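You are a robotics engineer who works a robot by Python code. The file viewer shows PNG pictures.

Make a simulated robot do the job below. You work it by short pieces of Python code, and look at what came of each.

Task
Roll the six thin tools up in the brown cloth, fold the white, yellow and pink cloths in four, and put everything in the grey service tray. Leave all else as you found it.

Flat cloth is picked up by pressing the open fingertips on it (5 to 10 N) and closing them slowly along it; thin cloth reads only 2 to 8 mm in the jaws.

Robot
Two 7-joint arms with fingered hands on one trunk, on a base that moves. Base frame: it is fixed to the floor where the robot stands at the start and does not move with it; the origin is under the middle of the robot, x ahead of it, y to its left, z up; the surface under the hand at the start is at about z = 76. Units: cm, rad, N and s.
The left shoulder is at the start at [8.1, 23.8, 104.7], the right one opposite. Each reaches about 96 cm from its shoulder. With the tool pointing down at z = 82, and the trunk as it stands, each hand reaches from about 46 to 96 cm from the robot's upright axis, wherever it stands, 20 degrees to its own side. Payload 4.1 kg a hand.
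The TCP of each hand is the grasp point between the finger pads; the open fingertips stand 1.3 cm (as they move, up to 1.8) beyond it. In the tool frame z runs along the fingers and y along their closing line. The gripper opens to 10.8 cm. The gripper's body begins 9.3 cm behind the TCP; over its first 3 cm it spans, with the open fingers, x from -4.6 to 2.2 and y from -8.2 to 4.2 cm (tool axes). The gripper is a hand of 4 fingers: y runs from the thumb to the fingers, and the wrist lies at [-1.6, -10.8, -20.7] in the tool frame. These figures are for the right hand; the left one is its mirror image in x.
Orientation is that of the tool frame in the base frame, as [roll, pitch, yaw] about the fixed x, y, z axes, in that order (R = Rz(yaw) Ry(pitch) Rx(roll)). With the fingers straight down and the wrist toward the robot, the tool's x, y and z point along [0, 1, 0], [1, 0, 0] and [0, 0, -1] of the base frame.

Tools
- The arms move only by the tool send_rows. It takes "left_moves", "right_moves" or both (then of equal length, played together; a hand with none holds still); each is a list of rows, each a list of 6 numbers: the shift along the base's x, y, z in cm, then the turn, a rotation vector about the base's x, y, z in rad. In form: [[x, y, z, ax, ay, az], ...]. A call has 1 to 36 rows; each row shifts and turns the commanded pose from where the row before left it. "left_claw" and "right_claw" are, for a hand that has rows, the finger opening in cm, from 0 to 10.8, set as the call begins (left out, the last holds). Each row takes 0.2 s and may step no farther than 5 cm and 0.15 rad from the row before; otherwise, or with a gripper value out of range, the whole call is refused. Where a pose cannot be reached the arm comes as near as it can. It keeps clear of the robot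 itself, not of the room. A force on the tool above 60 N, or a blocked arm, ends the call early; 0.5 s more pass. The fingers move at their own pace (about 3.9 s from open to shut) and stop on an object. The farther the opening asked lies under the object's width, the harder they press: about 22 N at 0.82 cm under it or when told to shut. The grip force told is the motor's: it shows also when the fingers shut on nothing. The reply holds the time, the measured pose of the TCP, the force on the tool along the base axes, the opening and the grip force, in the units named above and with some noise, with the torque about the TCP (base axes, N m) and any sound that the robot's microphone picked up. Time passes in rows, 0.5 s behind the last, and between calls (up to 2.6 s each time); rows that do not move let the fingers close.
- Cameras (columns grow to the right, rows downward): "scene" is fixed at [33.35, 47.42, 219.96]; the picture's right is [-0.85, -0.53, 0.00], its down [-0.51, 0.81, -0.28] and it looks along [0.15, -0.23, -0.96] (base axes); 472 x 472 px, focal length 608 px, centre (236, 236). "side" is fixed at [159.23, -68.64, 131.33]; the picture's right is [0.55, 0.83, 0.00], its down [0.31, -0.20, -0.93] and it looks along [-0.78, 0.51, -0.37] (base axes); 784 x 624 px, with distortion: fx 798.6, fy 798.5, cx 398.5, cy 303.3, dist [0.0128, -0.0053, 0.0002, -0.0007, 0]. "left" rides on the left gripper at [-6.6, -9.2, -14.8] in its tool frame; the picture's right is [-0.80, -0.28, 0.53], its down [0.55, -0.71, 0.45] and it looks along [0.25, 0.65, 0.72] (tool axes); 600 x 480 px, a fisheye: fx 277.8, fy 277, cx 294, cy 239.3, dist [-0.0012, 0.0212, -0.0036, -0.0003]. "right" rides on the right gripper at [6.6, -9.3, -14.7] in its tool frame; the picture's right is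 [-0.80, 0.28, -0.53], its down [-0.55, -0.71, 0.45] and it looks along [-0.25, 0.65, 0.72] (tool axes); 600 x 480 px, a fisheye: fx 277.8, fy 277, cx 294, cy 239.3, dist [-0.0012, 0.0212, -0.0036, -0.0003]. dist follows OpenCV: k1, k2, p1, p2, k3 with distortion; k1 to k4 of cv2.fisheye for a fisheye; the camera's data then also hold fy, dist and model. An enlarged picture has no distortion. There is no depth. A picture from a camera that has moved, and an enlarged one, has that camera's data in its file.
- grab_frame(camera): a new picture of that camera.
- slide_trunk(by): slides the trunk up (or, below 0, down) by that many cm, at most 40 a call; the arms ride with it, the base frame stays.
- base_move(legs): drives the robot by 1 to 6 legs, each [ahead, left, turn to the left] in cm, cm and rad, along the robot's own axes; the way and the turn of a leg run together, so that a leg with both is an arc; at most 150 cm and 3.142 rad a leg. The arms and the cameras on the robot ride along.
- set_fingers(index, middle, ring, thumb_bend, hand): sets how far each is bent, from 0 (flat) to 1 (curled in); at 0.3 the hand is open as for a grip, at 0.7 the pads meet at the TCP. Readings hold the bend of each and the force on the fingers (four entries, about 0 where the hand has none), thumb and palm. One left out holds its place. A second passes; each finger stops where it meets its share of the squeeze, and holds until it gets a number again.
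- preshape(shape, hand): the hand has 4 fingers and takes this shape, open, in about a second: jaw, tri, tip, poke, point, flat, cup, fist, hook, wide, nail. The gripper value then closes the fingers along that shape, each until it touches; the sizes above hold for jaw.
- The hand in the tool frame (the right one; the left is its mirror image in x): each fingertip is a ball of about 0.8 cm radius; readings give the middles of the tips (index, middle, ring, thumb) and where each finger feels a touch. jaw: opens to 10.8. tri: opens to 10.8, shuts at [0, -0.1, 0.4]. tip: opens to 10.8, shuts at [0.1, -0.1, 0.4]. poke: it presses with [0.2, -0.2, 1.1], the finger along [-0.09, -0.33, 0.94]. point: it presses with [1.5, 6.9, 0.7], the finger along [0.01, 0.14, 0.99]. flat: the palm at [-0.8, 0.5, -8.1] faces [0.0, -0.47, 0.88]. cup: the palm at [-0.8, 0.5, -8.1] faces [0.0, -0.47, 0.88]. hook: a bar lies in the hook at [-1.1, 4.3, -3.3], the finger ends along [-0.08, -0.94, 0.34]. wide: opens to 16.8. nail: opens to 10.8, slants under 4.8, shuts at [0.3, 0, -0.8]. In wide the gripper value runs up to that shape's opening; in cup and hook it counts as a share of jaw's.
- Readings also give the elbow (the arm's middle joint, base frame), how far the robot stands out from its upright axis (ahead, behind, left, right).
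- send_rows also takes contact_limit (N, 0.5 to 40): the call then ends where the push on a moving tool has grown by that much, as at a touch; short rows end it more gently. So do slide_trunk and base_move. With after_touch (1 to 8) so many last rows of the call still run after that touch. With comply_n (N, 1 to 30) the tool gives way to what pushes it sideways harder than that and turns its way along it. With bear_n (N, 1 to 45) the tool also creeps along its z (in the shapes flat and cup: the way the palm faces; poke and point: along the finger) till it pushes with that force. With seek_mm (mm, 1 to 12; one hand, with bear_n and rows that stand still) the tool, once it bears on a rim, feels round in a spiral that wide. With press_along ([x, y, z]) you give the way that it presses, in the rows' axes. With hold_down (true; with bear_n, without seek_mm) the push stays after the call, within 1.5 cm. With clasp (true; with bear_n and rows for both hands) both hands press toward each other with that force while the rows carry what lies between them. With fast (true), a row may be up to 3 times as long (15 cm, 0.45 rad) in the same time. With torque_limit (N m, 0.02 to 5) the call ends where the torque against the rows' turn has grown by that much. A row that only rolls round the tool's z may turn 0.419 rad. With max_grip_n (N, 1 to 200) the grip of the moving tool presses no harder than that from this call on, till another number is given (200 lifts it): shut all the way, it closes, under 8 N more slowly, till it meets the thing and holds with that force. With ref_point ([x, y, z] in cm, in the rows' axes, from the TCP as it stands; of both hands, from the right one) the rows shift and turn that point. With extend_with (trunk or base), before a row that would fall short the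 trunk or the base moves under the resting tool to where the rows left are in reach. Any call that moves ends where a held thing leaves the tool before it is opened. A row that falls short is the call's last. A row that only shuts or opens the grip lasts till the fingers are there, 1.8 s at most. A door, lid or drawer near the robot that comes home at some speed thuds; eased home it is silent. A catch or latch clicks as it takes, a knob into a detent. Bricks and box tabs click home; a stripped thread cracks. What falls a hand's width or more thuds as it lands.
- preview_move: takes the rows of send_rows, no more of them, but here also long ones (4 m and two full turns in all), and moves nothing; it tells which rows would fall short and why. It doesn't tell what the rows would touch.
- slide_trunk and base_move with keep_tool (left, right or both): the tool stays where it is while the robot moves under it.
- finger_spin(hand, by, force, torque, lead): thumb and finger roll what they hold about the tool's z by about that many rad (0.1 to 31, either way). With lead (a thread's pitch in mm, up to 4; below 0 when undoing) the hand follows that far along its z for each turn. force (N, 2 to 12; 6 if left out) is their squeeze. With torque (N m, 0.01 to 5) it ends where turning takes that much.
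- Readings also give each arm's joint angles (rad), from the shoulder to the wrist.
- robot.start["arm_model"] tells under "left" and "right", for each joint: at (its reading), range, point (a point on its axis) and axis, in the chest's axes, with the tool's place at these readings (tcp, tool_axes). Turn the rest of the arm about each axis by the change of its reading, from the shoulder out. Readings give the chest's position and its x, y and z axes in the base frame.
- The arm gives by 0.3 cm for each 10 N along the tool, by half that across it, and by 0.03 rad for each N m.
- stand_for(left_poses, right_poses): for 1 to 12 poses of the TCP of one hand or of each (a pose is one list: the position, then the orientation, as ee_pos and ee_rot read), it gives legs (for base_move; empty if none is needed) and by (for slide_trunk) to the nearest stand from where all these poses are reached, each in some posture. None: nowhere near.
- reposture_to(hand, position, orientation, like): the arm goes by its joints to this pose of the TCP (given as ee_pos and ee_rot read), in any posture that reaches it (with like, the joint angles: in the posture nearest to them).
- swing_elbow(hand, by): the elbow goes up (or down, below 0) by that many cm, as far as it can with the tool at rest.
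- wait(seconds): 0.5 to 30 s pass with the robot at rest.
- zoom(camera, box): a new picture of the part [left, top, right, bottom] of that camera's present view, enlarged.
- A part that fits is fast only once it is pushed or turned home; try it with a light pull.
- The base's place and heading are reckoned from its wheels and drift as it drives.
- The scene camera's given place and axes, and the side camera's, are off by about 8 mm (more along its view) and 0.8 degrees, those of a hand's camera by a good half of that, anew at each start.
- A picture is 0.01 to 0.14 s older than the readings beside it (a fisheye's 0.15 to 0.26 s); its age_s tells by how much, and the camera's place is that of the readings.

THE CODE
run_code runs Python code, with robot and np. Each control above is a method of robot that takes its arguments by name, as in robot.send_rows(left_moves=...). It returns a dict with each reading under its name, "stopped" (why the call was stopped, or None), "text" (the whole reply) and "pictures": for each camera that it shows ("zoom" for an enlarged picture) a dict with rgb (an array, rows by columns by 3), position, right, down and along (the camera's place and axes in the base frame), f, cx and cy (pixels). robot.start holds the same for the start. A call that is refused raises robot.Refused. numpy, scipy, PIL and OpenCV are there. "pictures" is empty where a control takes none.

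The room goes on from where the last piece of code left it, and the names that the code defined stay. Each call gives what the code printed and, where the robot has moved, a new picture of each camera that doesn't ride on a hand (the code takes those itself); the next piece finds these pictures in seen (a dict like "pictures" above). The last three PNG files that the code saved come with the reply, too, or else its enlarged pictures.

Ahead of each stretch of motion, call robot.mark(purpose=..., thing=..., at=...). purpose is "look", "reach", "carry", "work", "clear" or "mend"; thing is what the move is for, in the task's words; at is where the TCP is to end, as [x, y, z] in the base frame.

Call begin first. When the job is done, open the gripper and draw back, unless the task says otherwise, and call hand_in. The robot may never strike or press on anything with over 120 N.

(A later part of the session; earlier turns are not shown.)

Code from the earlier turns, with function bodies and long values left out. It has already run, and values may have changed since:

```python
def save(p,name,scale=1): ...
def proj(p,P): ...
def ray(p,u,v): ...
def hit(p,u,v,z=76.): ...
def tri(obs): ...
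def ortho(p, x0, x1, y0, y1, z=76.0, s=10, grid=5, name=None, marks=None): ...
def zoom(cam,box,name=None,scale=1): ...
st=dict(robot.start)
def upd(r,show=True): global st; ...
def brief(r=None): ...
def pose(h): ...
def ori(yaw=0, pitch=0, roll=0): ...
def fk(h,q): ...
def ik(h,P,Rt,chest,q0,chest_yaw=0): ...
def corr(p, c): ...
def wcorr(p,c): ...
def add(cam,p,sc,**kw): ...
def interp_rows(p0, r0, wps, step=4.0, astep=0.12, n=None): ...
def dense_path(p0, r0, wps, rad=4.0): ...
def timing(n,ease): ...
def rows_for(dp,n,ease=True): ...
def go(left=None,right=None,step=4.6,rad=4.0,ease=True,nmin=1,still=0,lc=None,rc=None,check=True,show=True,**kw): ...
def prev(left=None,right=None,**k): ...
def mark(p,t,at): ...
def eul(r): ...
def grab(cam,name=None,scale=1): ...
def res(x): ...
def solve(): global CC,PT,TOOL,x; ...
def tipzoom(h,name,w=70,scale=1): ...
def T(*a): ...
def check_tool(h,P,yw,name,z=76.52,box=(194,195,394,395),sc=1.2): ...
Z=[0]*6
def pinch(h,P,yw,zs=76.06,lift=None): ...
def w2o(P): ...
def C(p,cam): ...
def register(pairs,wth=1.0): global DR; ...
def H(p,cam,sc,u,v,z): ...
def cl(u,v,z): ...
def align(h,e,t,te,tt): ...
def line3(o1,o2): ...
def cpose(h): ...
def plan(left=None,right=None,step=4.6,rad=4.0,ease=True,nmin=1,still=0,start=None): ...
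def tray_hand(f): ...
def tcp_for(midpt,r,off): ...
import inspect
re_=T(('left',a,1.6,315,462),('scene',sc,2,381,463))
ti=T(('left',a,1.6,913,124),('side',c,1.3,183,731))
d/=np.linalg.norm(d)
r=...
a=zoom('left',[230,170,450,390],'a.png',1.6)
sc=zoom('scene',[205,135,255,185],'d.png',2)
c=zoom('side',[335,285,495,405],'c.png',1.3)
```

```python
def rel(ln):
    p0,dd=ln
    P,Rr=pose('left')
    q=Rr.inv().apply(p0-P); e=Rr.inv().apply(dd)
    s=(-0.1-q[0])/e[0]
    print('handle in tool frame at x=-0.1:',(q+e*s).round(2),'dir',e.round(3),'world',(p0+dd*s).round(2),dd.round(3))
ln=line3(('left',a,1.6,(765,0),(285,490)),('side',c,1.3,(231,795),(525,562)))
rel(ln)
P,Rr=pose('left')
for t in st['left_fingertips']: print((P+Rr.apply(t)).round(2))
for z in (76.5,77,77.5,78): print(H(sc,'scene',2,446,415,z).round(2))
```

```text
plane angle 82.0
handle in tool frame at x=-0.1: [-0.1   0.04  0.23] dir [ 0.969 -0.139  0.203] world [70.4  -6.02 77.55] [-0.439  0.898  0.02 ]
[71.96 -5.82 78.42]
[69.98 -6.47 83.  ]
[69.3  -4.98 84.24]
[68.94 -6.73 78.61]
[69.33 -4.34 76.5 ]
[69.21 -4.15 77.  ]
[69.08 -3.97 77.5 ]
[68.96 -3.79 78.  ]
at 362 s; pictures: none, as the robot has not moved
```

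```python
r=robot.send_rows(left_moves=[[0,0,-0.25,0,0,0]]*6+[Z]*2,contact_limit=14); upd(r)
print(st['left_finger forces'],r.get('left_touch'),st['left_fingertips'],st['left_mean force'])
a=zoom('left',[230,170,450,390],'a.png',1.6)
a2=zoom('left',[260,245,350,335],'a2.png',1.6)
c=zoom('side',[335,285,495,405],'c.png',1.3)
```

```text
t=366.6 stopped=stopped in row 8 (left hand): the force on the tool changed by as much as was asked; the commanded pose now lies on the row's line, as far along as the tool got
 L p=[70.53, -5.99, 77.18] r=[3.131, -0.227, 1.886] F=[0.2, -0.5, 7.3] gap=1.08 g=0.7 elb=[45.2, 17.9, 102.2]
 R p=[61.48, -25.75, 84.01] r=[3.138, -0.003, 2.744] F=[0.0, 0.9, 0.6] gap=2.56 g=0.1 elb=[37.6, -51.8, 126.3]
[0.0, 0.0, 0.1, 0.1, 0.0, 0.0] None [[-0.13, 1.34, -0.77], [0.97, -0.5, -5.24], [2.65, -0.7, -6.13], [-0.08, -1.55, -0.92]] [0.41, 1.74, 20.09]
at 368 s; pictures: scene, side, a.png, a2.png, c.png
```

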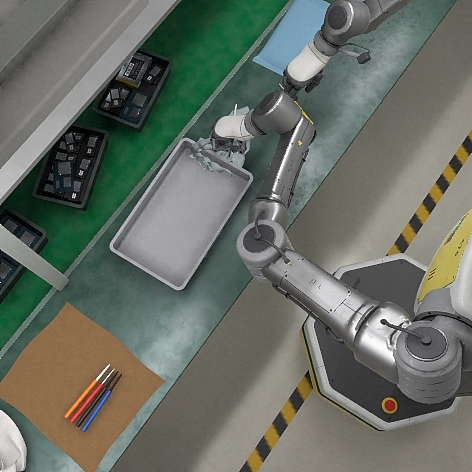

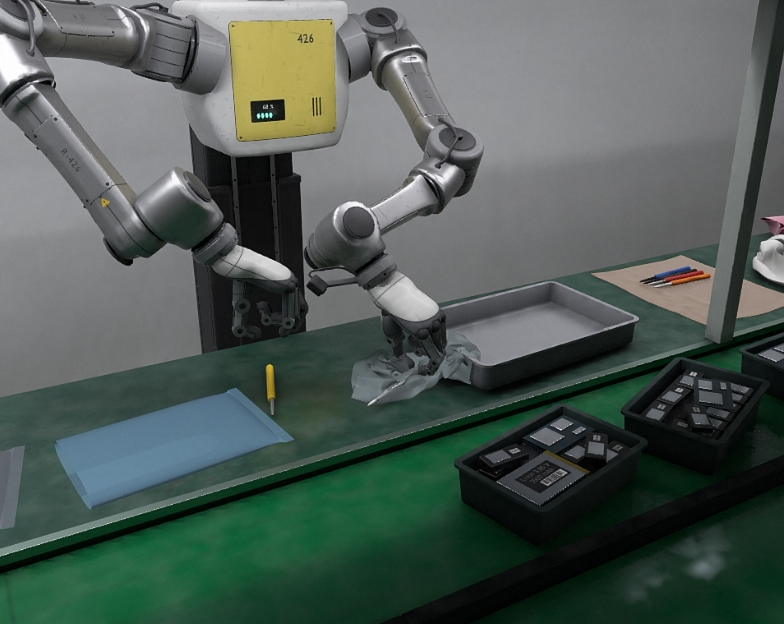

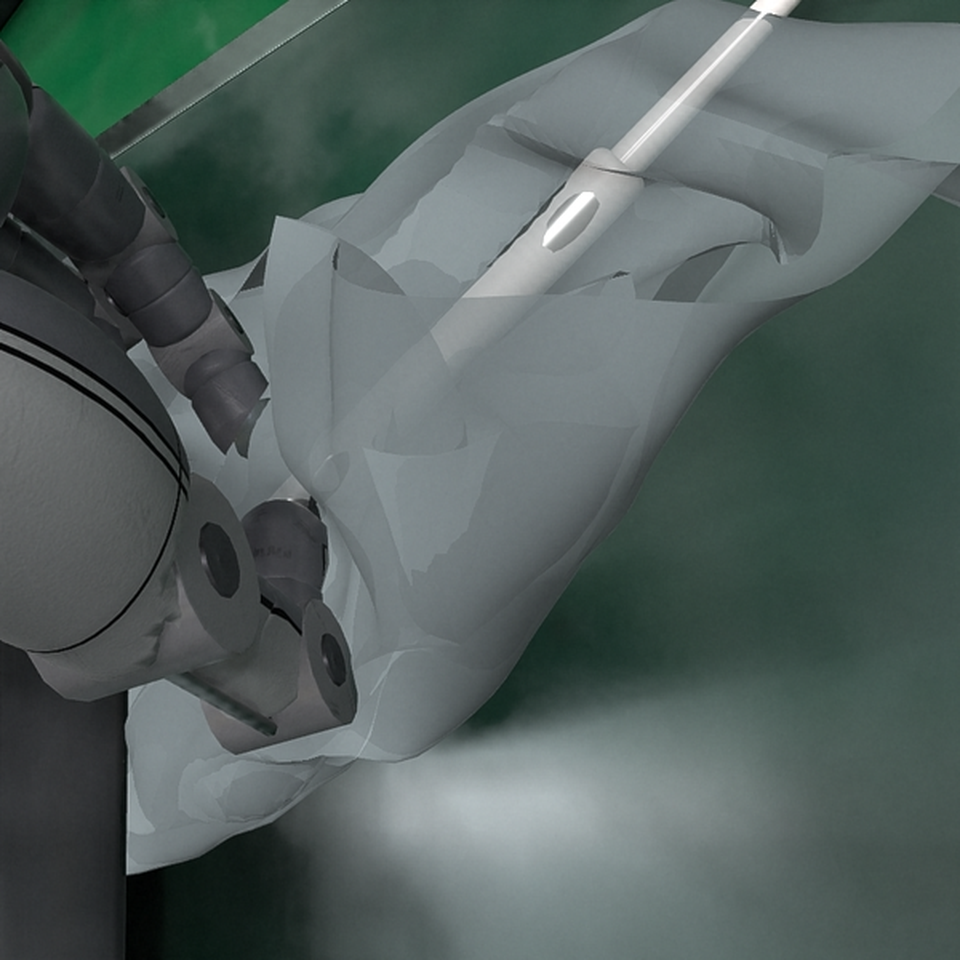

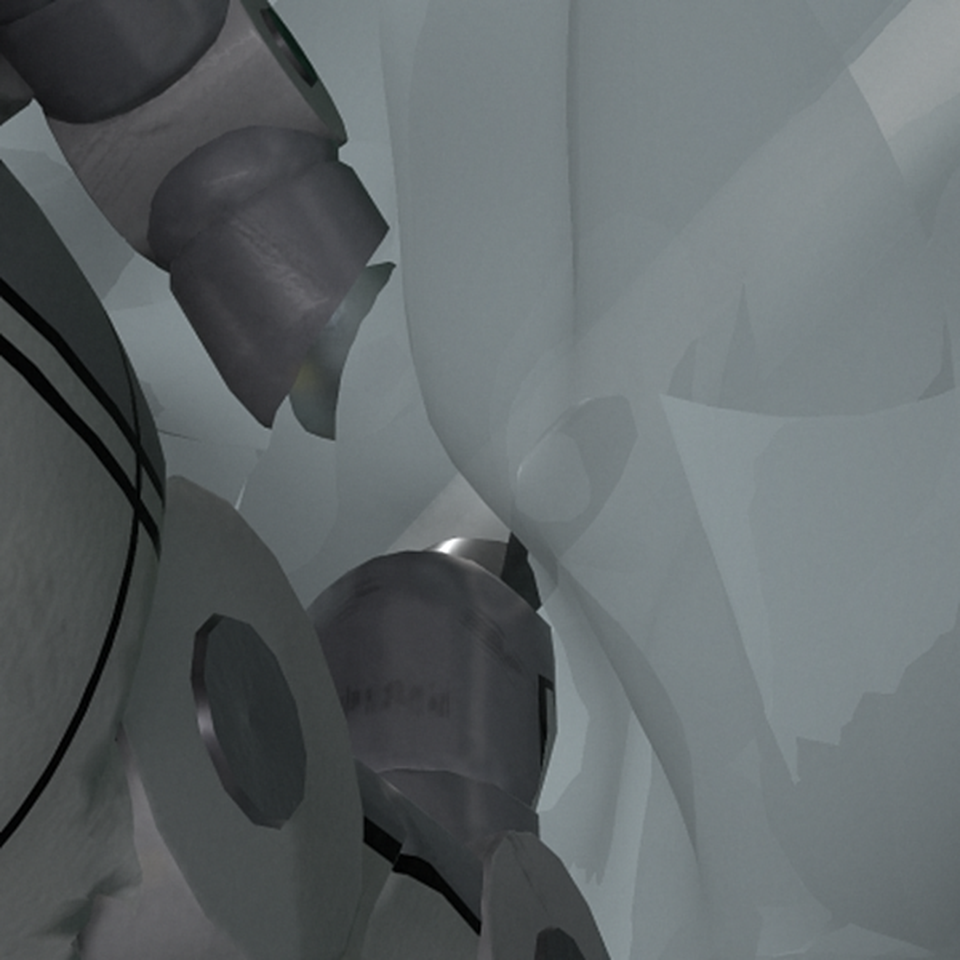

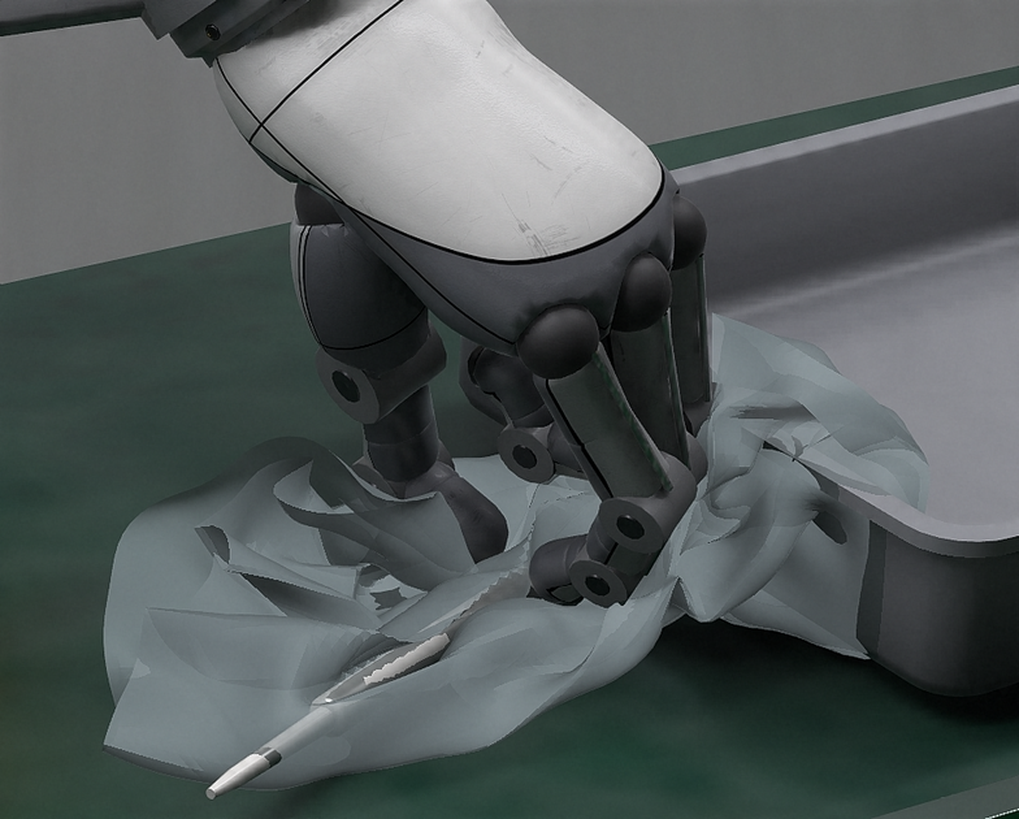

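```python
ln=line3(('left',a,1.6,(780,0),(300,500)),('side',c,1.3,(211,794),(440,643)))
rel(ln)
P,Rr=pose('left')
for t in st['left_fingertips']: print((P+Rr.apply(t)).round(2))
sc=zoom('scene',[205,135,255,185],'d.png',2)
b=zoom('right',[280,140,360,220],'b.png',1.5)
```

```text
plane angle 85.0
handle in tool frame at x=-0.1: [-0.1  -0.25  0.39] dir [ 0.959 -0.116  0.257] world [70.29 -6.08 76.77] [-0.415  0.909 -0.036]
[71.89 -5.87 77.91]
[70.07 -6.38 82.5 ]
[69.43 -5.08 83.74]
[69.13 -6.74 78.04]
at 371 s; pictures: d.png, b.png
```

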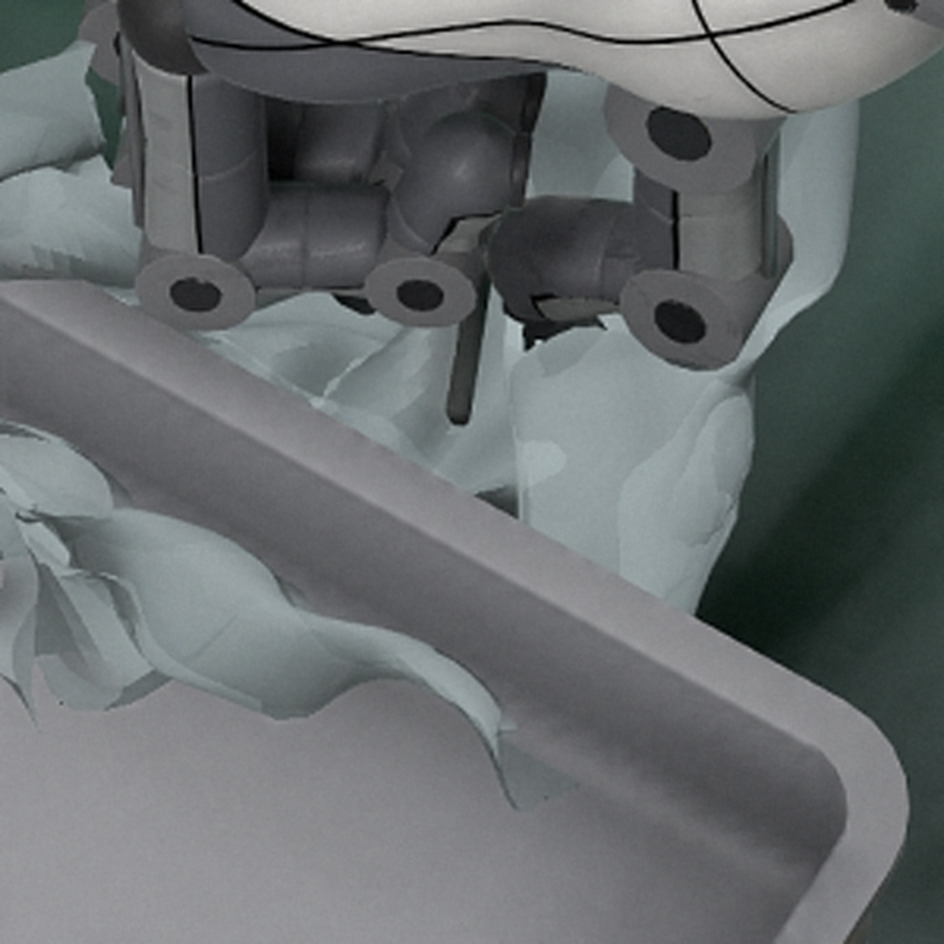

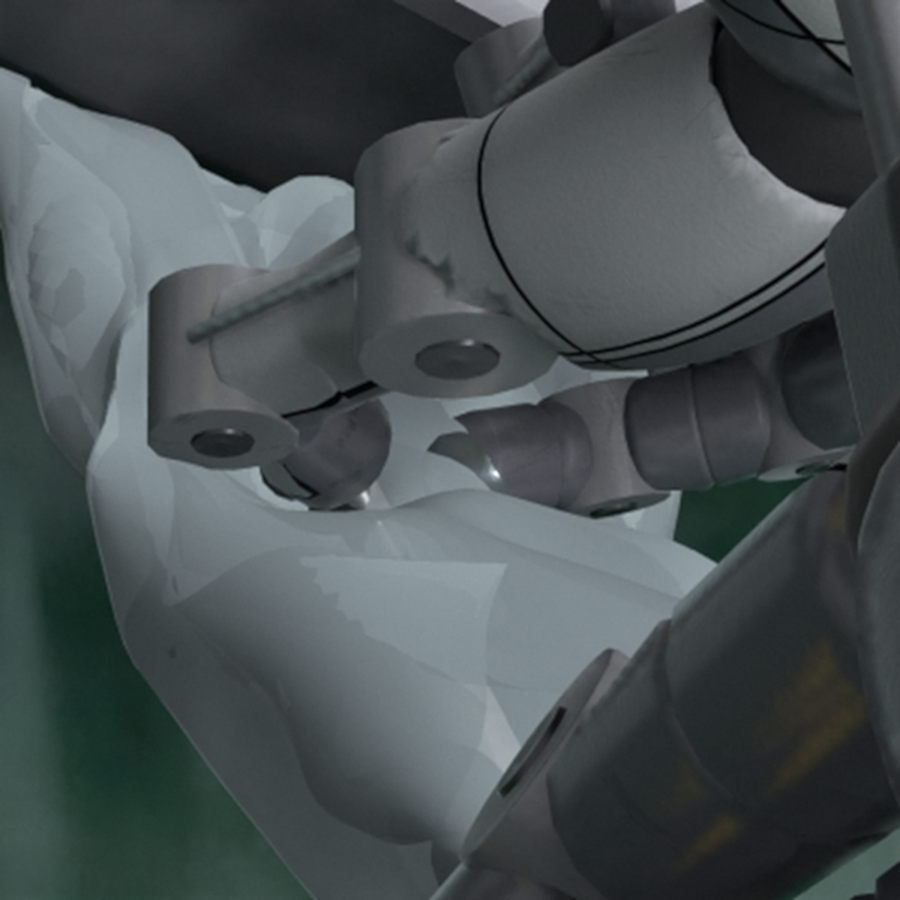

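```python
a3=zoom('left',[350,120,500,270],'a.png',1.6)
p0,dd=ln
# tip along line from side pixel
best=min(np.arange(-12,0,0.02),key=lambda s:np.linalg.norm(np.array(proj(C(c,'side'),p0+dd*s))*1.3-[211,794]))
tipP=p0+dd*best; print(tipP,(np.array(proj(C(a3,'left'),tipP))*1.6))
PL,RL=pose('left')
Lpts={'cam':[-6.6,-9.2,-14.8],'wrist':[1.6,-10.8,-20.7],'knuck':[-1.5,4,-9.5],'body':[-2.2,-3,-12],'pip':[-1,5,-3.5]}
Rpts={'cam':[6.6,-9.3,-14.7],'wrist':[-1.6,-10.8,-20.7],'knuck':[1.5,4,-9.5],'knuckr':[-4,4,-9.5],'body':[2.2,-3,-12],'pip':[1,5,-3.5]}
for yw,pt in ((90,0),(100,0),(100,-12),(100,12),(110,12)):
    Rr=ori(yw,pt,0)
    dm=min((np.linalg.norm(PL+RL.apply(u)-(tipP+Rr.apply(v))),k,l) for k,u in Lpts.items() for l,v in Rpts.items())
    print(yw,pt,dm,Rr.apply([0,0,1]).round(2))
    print(ik('right',tipP,Rr,np.array(st['chest position']),st['right_joint angles']) if False else '')
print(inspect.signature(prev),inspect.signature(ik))
```

```text
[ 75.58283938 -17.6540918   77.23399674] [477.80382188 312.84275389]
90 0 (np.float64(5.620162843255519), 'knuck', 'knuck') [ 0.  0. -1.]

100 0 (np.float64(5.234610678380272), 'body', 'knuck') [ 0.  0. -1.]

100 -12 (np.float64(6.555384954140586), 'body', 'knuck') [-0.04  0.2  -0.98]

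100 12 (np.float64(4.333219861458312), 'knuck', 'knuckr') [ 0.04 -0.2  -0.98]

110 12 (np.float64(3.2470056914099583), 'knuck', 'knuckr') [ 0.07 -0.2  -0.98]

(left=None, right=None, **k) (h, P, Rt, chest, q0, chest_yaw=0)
at 373 s; pictures: a.png
```

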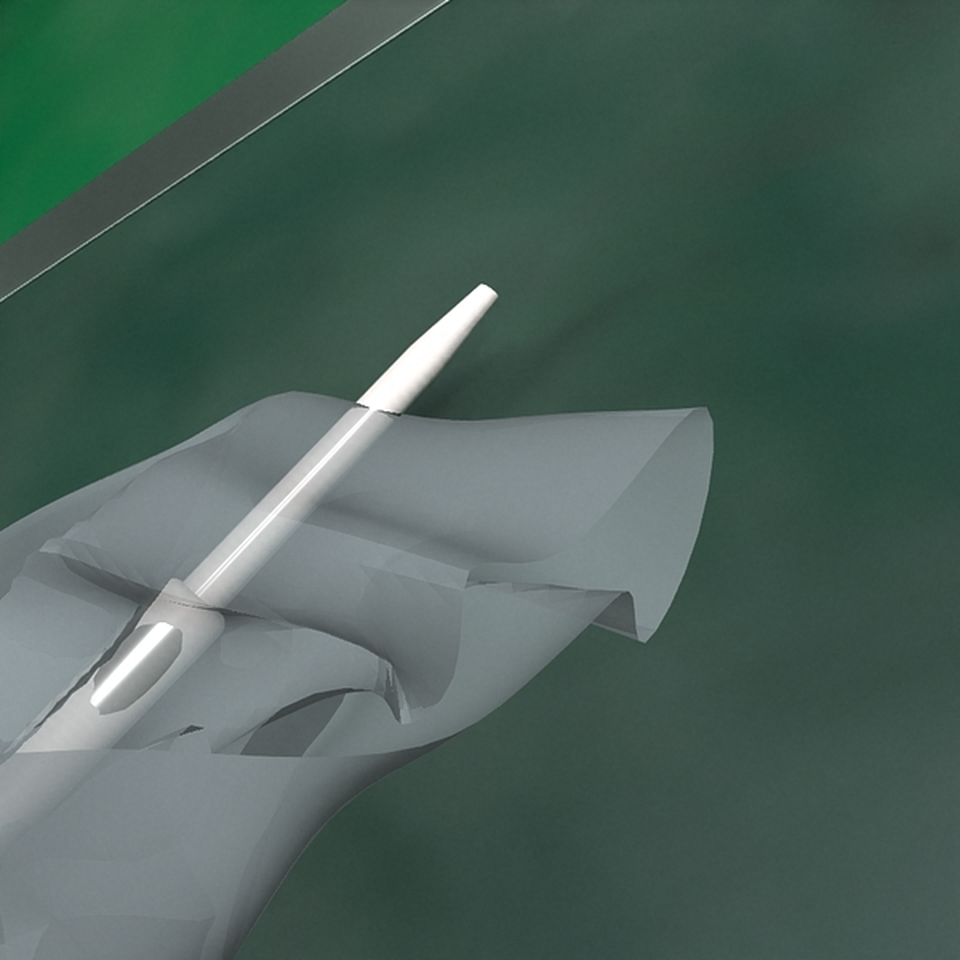

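```python
Rt=ori(97,-12,0)
ball=np.array([75.42,-17.25,77.25])
Pt=ball-Rt.apply([0.05,-0.8,-0.8]); print(Pt)
wp=[(Pt+[-3,-4,6],ori(90,-8,0)),(Pt+[0,0,3.2],Rt),(Pt+[0,0,1.6],Rt)]
for P_,R_ in [pose('right')]+wp+[(Pt,Rt)]:
    dm=sorted((round(np.linalg.norm(PL+RL.apply(u)-(P_+R_.apply(v))),1),k,l) for k,u in Lpts.items() for l,v in Rpts.items())
    print(dm[:3],[x for x in dm if x[1]=='cam'][:2])
print(prev(right=wp+[(Pt,Rt)]))
```

```text
[ 75.35399189 -16.30213166  76.63381127]
[(np.float64(4.2), 'cam', 'pip'), (np.float64(5.7), 'cam', 'knuck'), (np.float64(6.8), 'cam', 'knuckr')] [(np.float64(4.2), 'cam', 'pip'), (np.float64(5.7), 'cam', 'knuck')]
[(np.float64(5.1), 'body', 'pip'), (np.float64(6.7), 'cam', 'knuck'), (np.float64(7.7), 'body', 'knuck')] [(np.float64(6.7), 'cam', 'knuck'), (np.float64(7.8), 'cam', 'pip')]
[(np.float64(4.7), 'knuck', 'pip'), (np.float64(5.7), 'body', 'knuck'), (np.float64(6.3), 'body', 'pip')] [(np.float64(9.7), 'cam', 'knuck'), (np.float64(10.0), 'cam', 'body')]
[(np.float64(5.5), 'body', 'knuck'), (np.float64(5.5), 'knuck', 'pip'), (np.float64(6.8), 'pip', 'pip')] [(np.float64(9.8), 'cam', 'knuck'), (np.float64(10.0), 'cam', 'body')]
[(np.float64(5.7), 'body', 'knuck'), (np.float64(6.5), 'pip', 'pip'), (np.float64(6.6), 'knuck', 'knuck')] [(np.float64(10.2), 'cam', 'body'), (np.float64(10.2), 'cam', 'knuck')]
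every row is in reach
right fingertips at the last pose, as now bent (base frame): [[75.0, -14.5, 77.8], [76.5, -17.6, 81.5], [78.3, -17.9, 82.3], [75.7, -18.4, 77.1]]
None
at 376 s; pictures: scene, side
```

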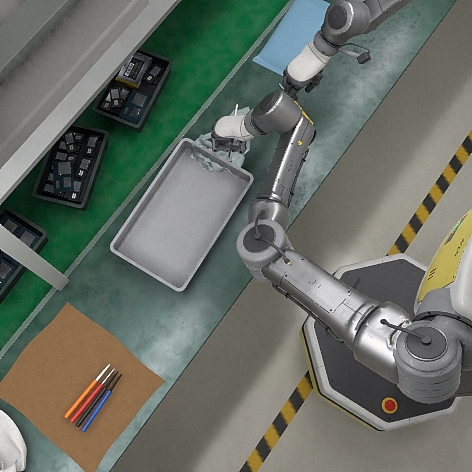

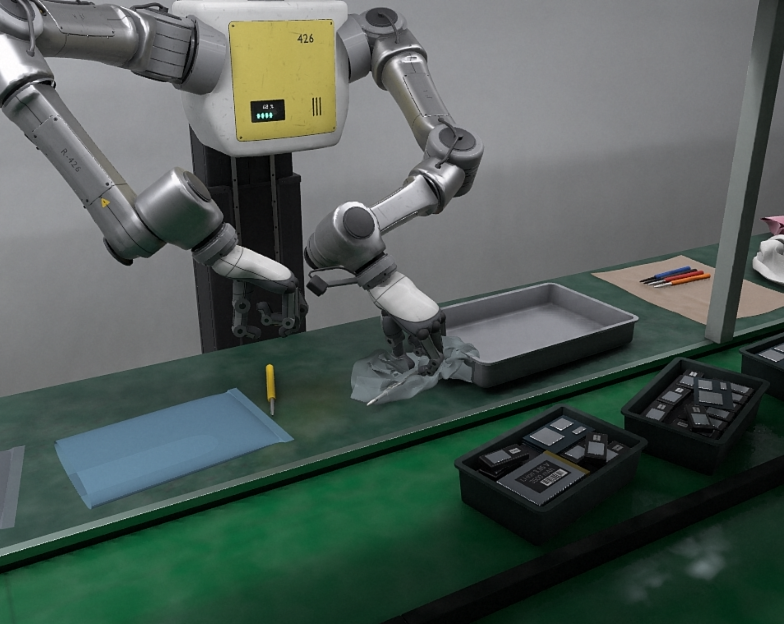

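```python
mark('mend','silver tool',list(Pt.round(1)))
wp=[([67,-28,83],ori(78,-5,0)),([75.2,-22,80.3],ori(95,-12,0)),(Pt+[0,0,2.0],Rt)]
r=go(right=wp,step=2.2,rad=3,rc=0,still=2,max_grip_n=8)
print(st['right_fingertips'],st['right_mean force'],st['left_mean force'])
P,Rr=pose('right')
for t in st['right_fingertips']: print((P+Rr.apply(t)).round(2))
a3=zoom('left',[350,120,500,270],'a.png',1.6)
c=zoom('side',[335,305,495,425],'c.png',1.3)
b=zoom('right',[194,170,414,390],'b.png',1.6)
```

```text
t=379.8 stopped=None
 L p=[70.57, -5.97, 77.15] r=[3.131, -0.227, 1.886] F=[1.4, -0.9, 6.0] gap=1.04 g=0.0 elb=[45.2, 17.9, 102.2]
 R p=[75.42, -16.32, 78.57] r=[2.93, -0.003, -3.02] F=[0.9, 0.0, -0.6] gap=0.0 g=2.9 elb=[47.8, -35.1, 110.4]
[[0.33, 0.64, -0.68], [-0.89, -0.46, -5.66], [-2.67, -0.52, -6.49], [0.16, -0.7, -0.92]] [0.75, -0.39, -0.64] [1.41, -0.91, 6.07]
[ 75.04 -15.88  79.37]
[ 76.52 -17.84  84.  ]
[ 78.32 -17.85  84.8 ]
[ 75.37 -17.21  79.32]
at 381 s; pictures: scene, side, a.png, c.png, b.png
```

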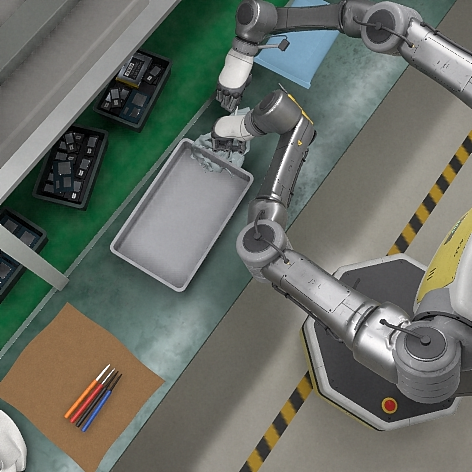

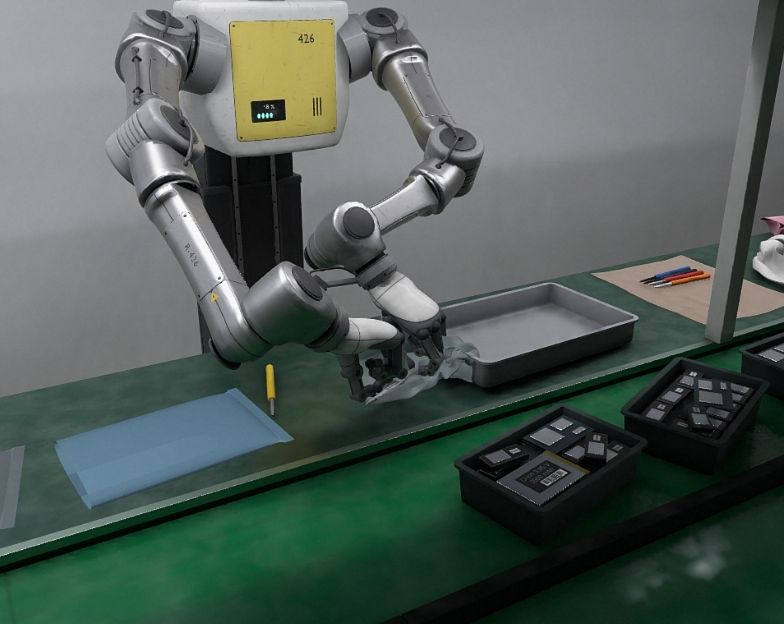

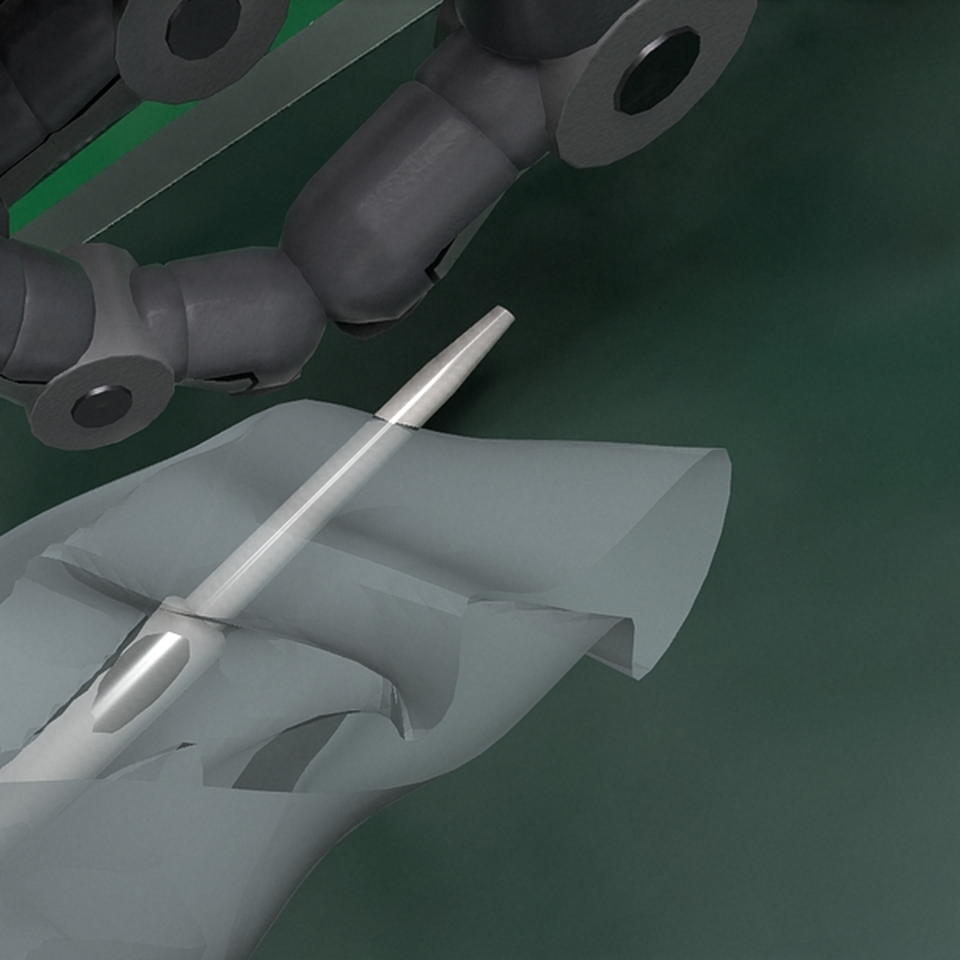

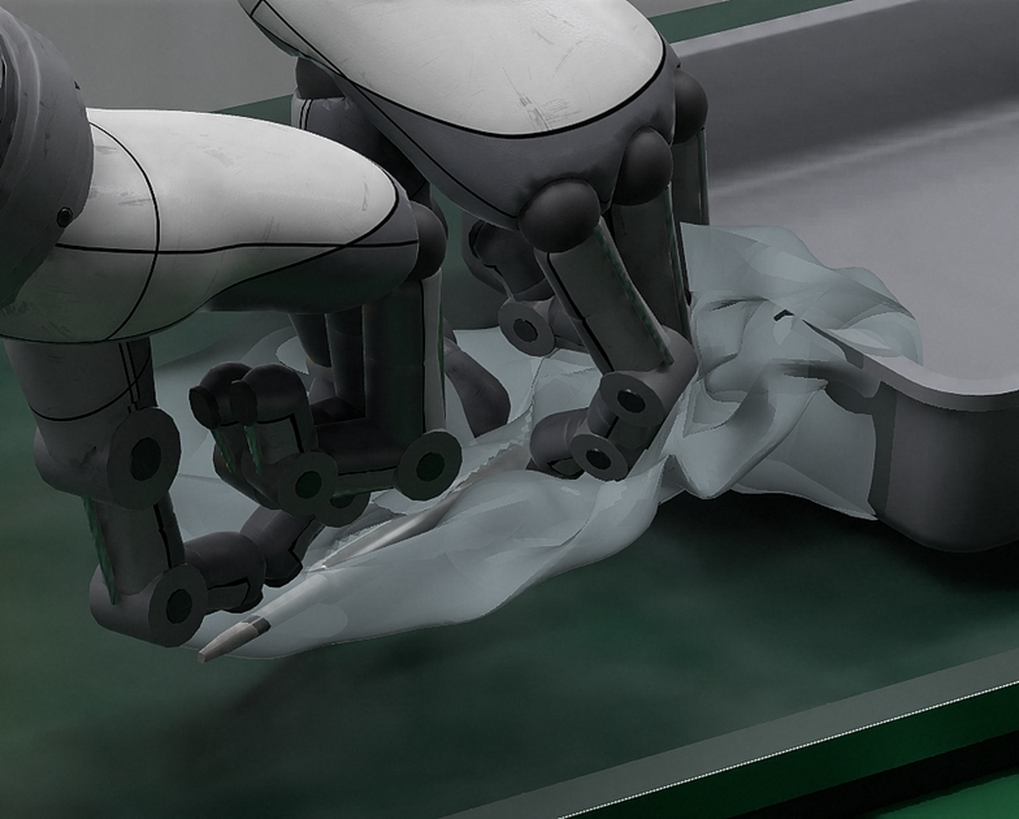

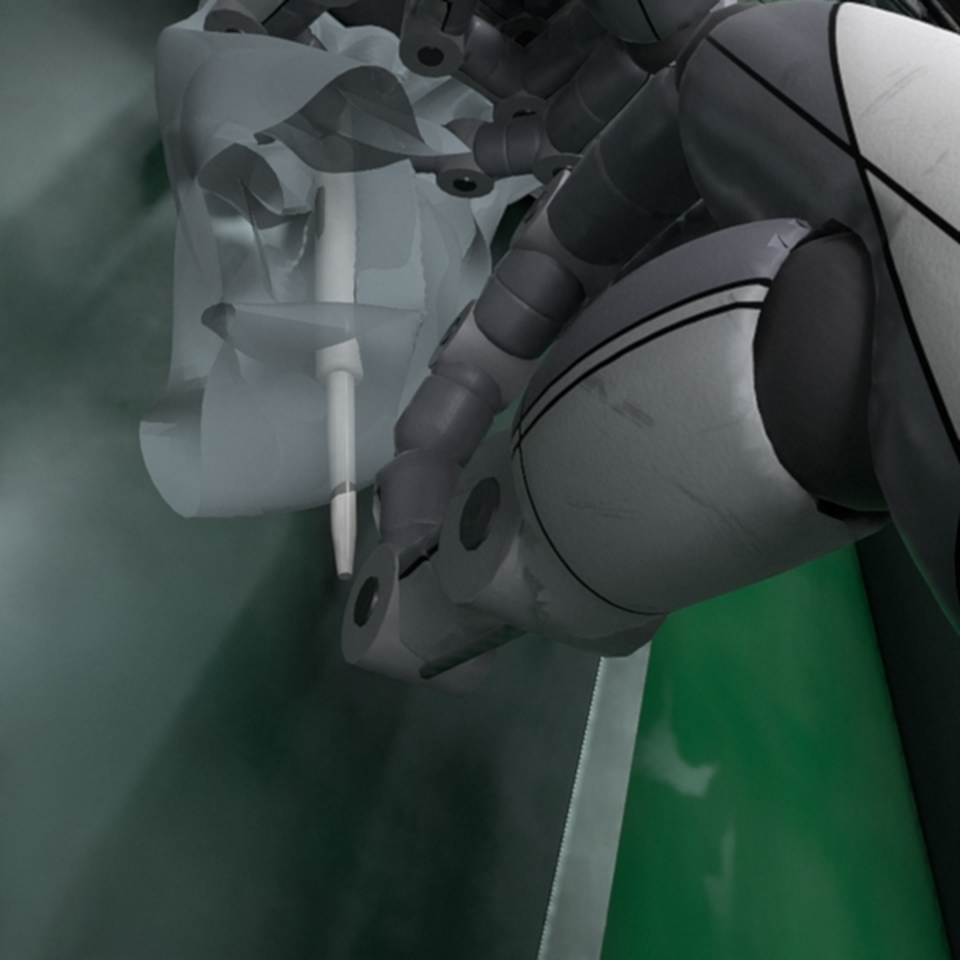

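```python
t1=T(('left',a3,1.6,506,312),('right',b,1.6,345,575),('side',c,1.3,203,657)); print(t1)
s1=T(('left',a3,1.6,198,612),('right',b,1.6,340,372)); print(s1)
print(T(('left',a3,1.6,506,312),('right',b,1.6,345,575)))
```

```text
(array([ 75.36, -17.83,  77.33]), array([0.08, 0.05, 0.11]))
(array([ 73.52, -13.75,  77.28]), array([0.01, 0.01]))
(array([ 75.37, -17.88,  77.28]), array([0.03, 0.03]))
at 381 s; pictures: none, as the robot has not moved
```

```python
r=go(right=[([75.17,-16.5,77.8],None),([75.17,-16.5,76.5],None)],step=0.35,rad=0.2,still=2,contact_limit=6)
print(st['right_finger forces'],r.get('right_touch'),st['right_mean force'],st['left_mean force'],st['left_finger forces'],st['left_fingertips'])
a=zoom('left',[230,150,470,390],'a.png',1.6)
c=zoom('side',[335,305,495,425],'c.png',1.3)
b=zoom('right',[194,150,414,370],'b.png',1.6)
```

```text
t=386.0 stopped=None
 L p=[70.56, -5.96, 77.17] r=[3.131, -0.227, 1.886] F=[1.1, -0.2, 6.5] gap=1.09 g=0.7 elb=[45.2, 17.9, 102.2]
 R p=[75.18, -16.45, 76.62] r=[2.93, -0.003, -3.02] F=[0.6, -1.7, 3.4] gap=0.0 g=8.0 elb=[47.5, -34.2, 108.5]
[0.0, 0.1, 0.0, 0.0, 0.0, 0.0] None [0.54, -1.93, 3.57] [1.24, -0.53, 6.64] [0.0, 0.0, 0.0, 0.1, 0.0, 0.0] [[-0.22, 1.27, -0.68], [0.89, -0.45, -5.22], [2.65, -0.7, -6.13], [-0.12, -1.52, -0.77]]
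at 387 s; pictures: scene, side, a.png, c.png, b.png
```

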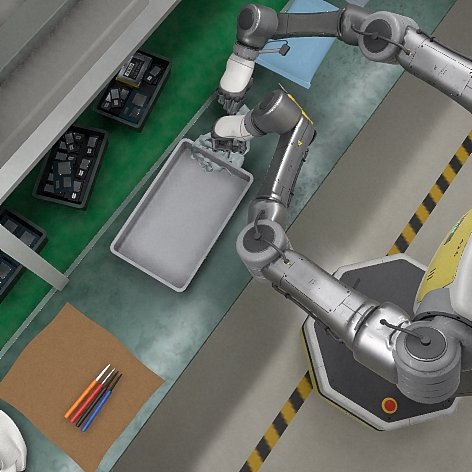

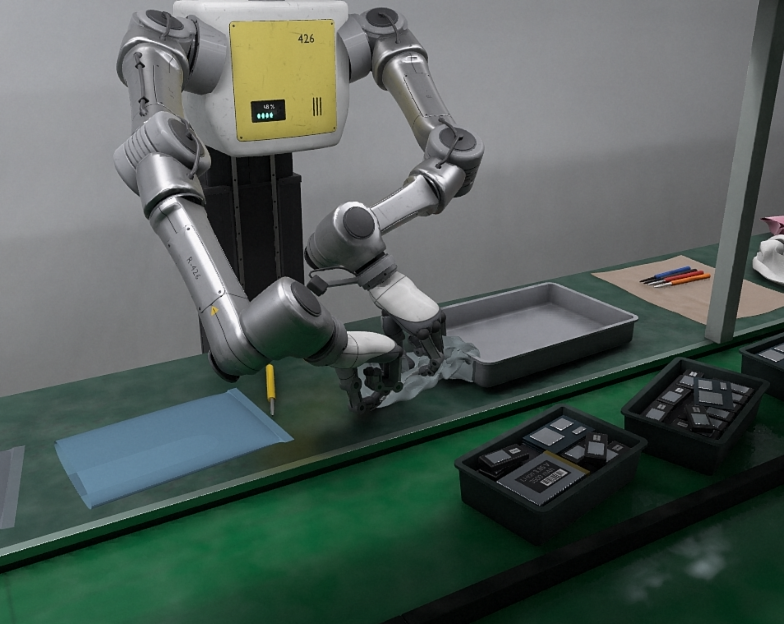

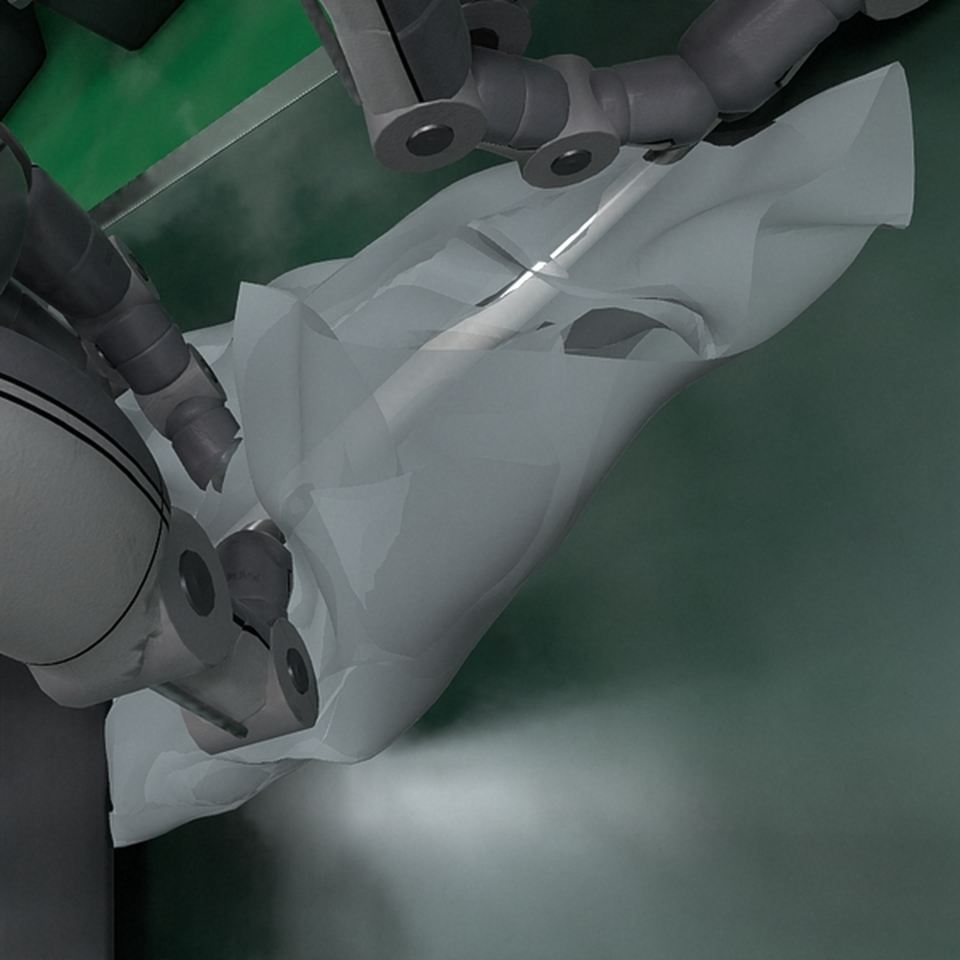

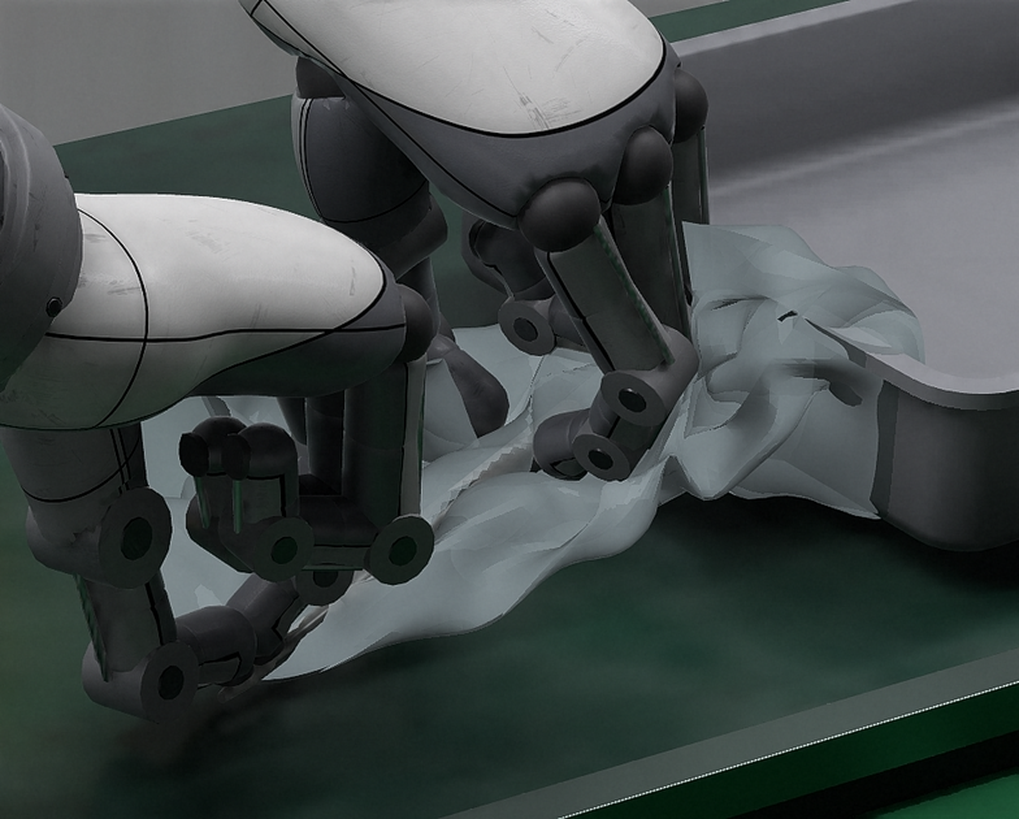

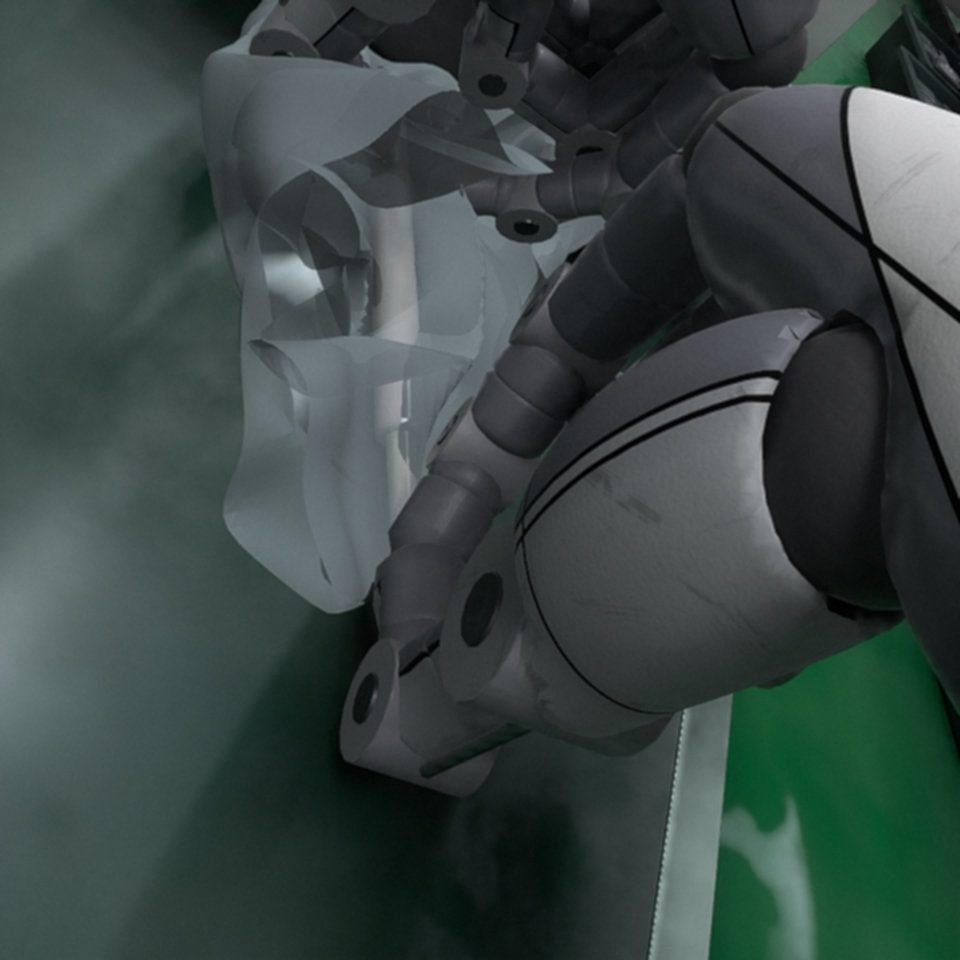

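```python
ln=line3(('left',a,1.6,(650,180),(262,520)),('right',b,1.6,(401,490),(392,220)))
rel(ln)
p0,dd=ln
for s in np.arange(-8,10,2):
    Q=p0+dd*s
    print(s,Q.round(2),(np.array(proj(C(c,'side'),Q))*1.3).round(0))
c2=zoom('side',[350,385,410,430],'c.png',1.3)
a2=zoom('left',[260,245,350,335],'a2.png',1.6)
sc=zoom('scene',[205,135,255,185],'d.png',2)
```

```text
plane angle 1.0
handle in tool frame at x=-0.1: [-0.1  -5.07 -7.17] dir [ 0.133 -0.574 -0.808] world [66.2  -9.17 84.08] [-0.539 -0.229  0.811]
-8 [72.82 -6.36 74.1 ] [568. 610.]
-6 [71.75 -6.81 75.73] [527. 535.]
-4 [70.67 -7.27 77.35] [486. 460.]
-2 [69.59 -7.73 78.97] [445. 384.]
0 [68.52 -8.19 80.59] [405. 309.]
2 [67.44 -8.64 82.21] [364. 234.]
4 [66.36 -9.1  83.84] [323. 159.]
6 [65.28 -9.56 85.46] [282.  84.]
8 [ 64.21 -10.02  87.08] [241.   9.]
at 391 s; pictures: c.png, a2.png, d.png
```

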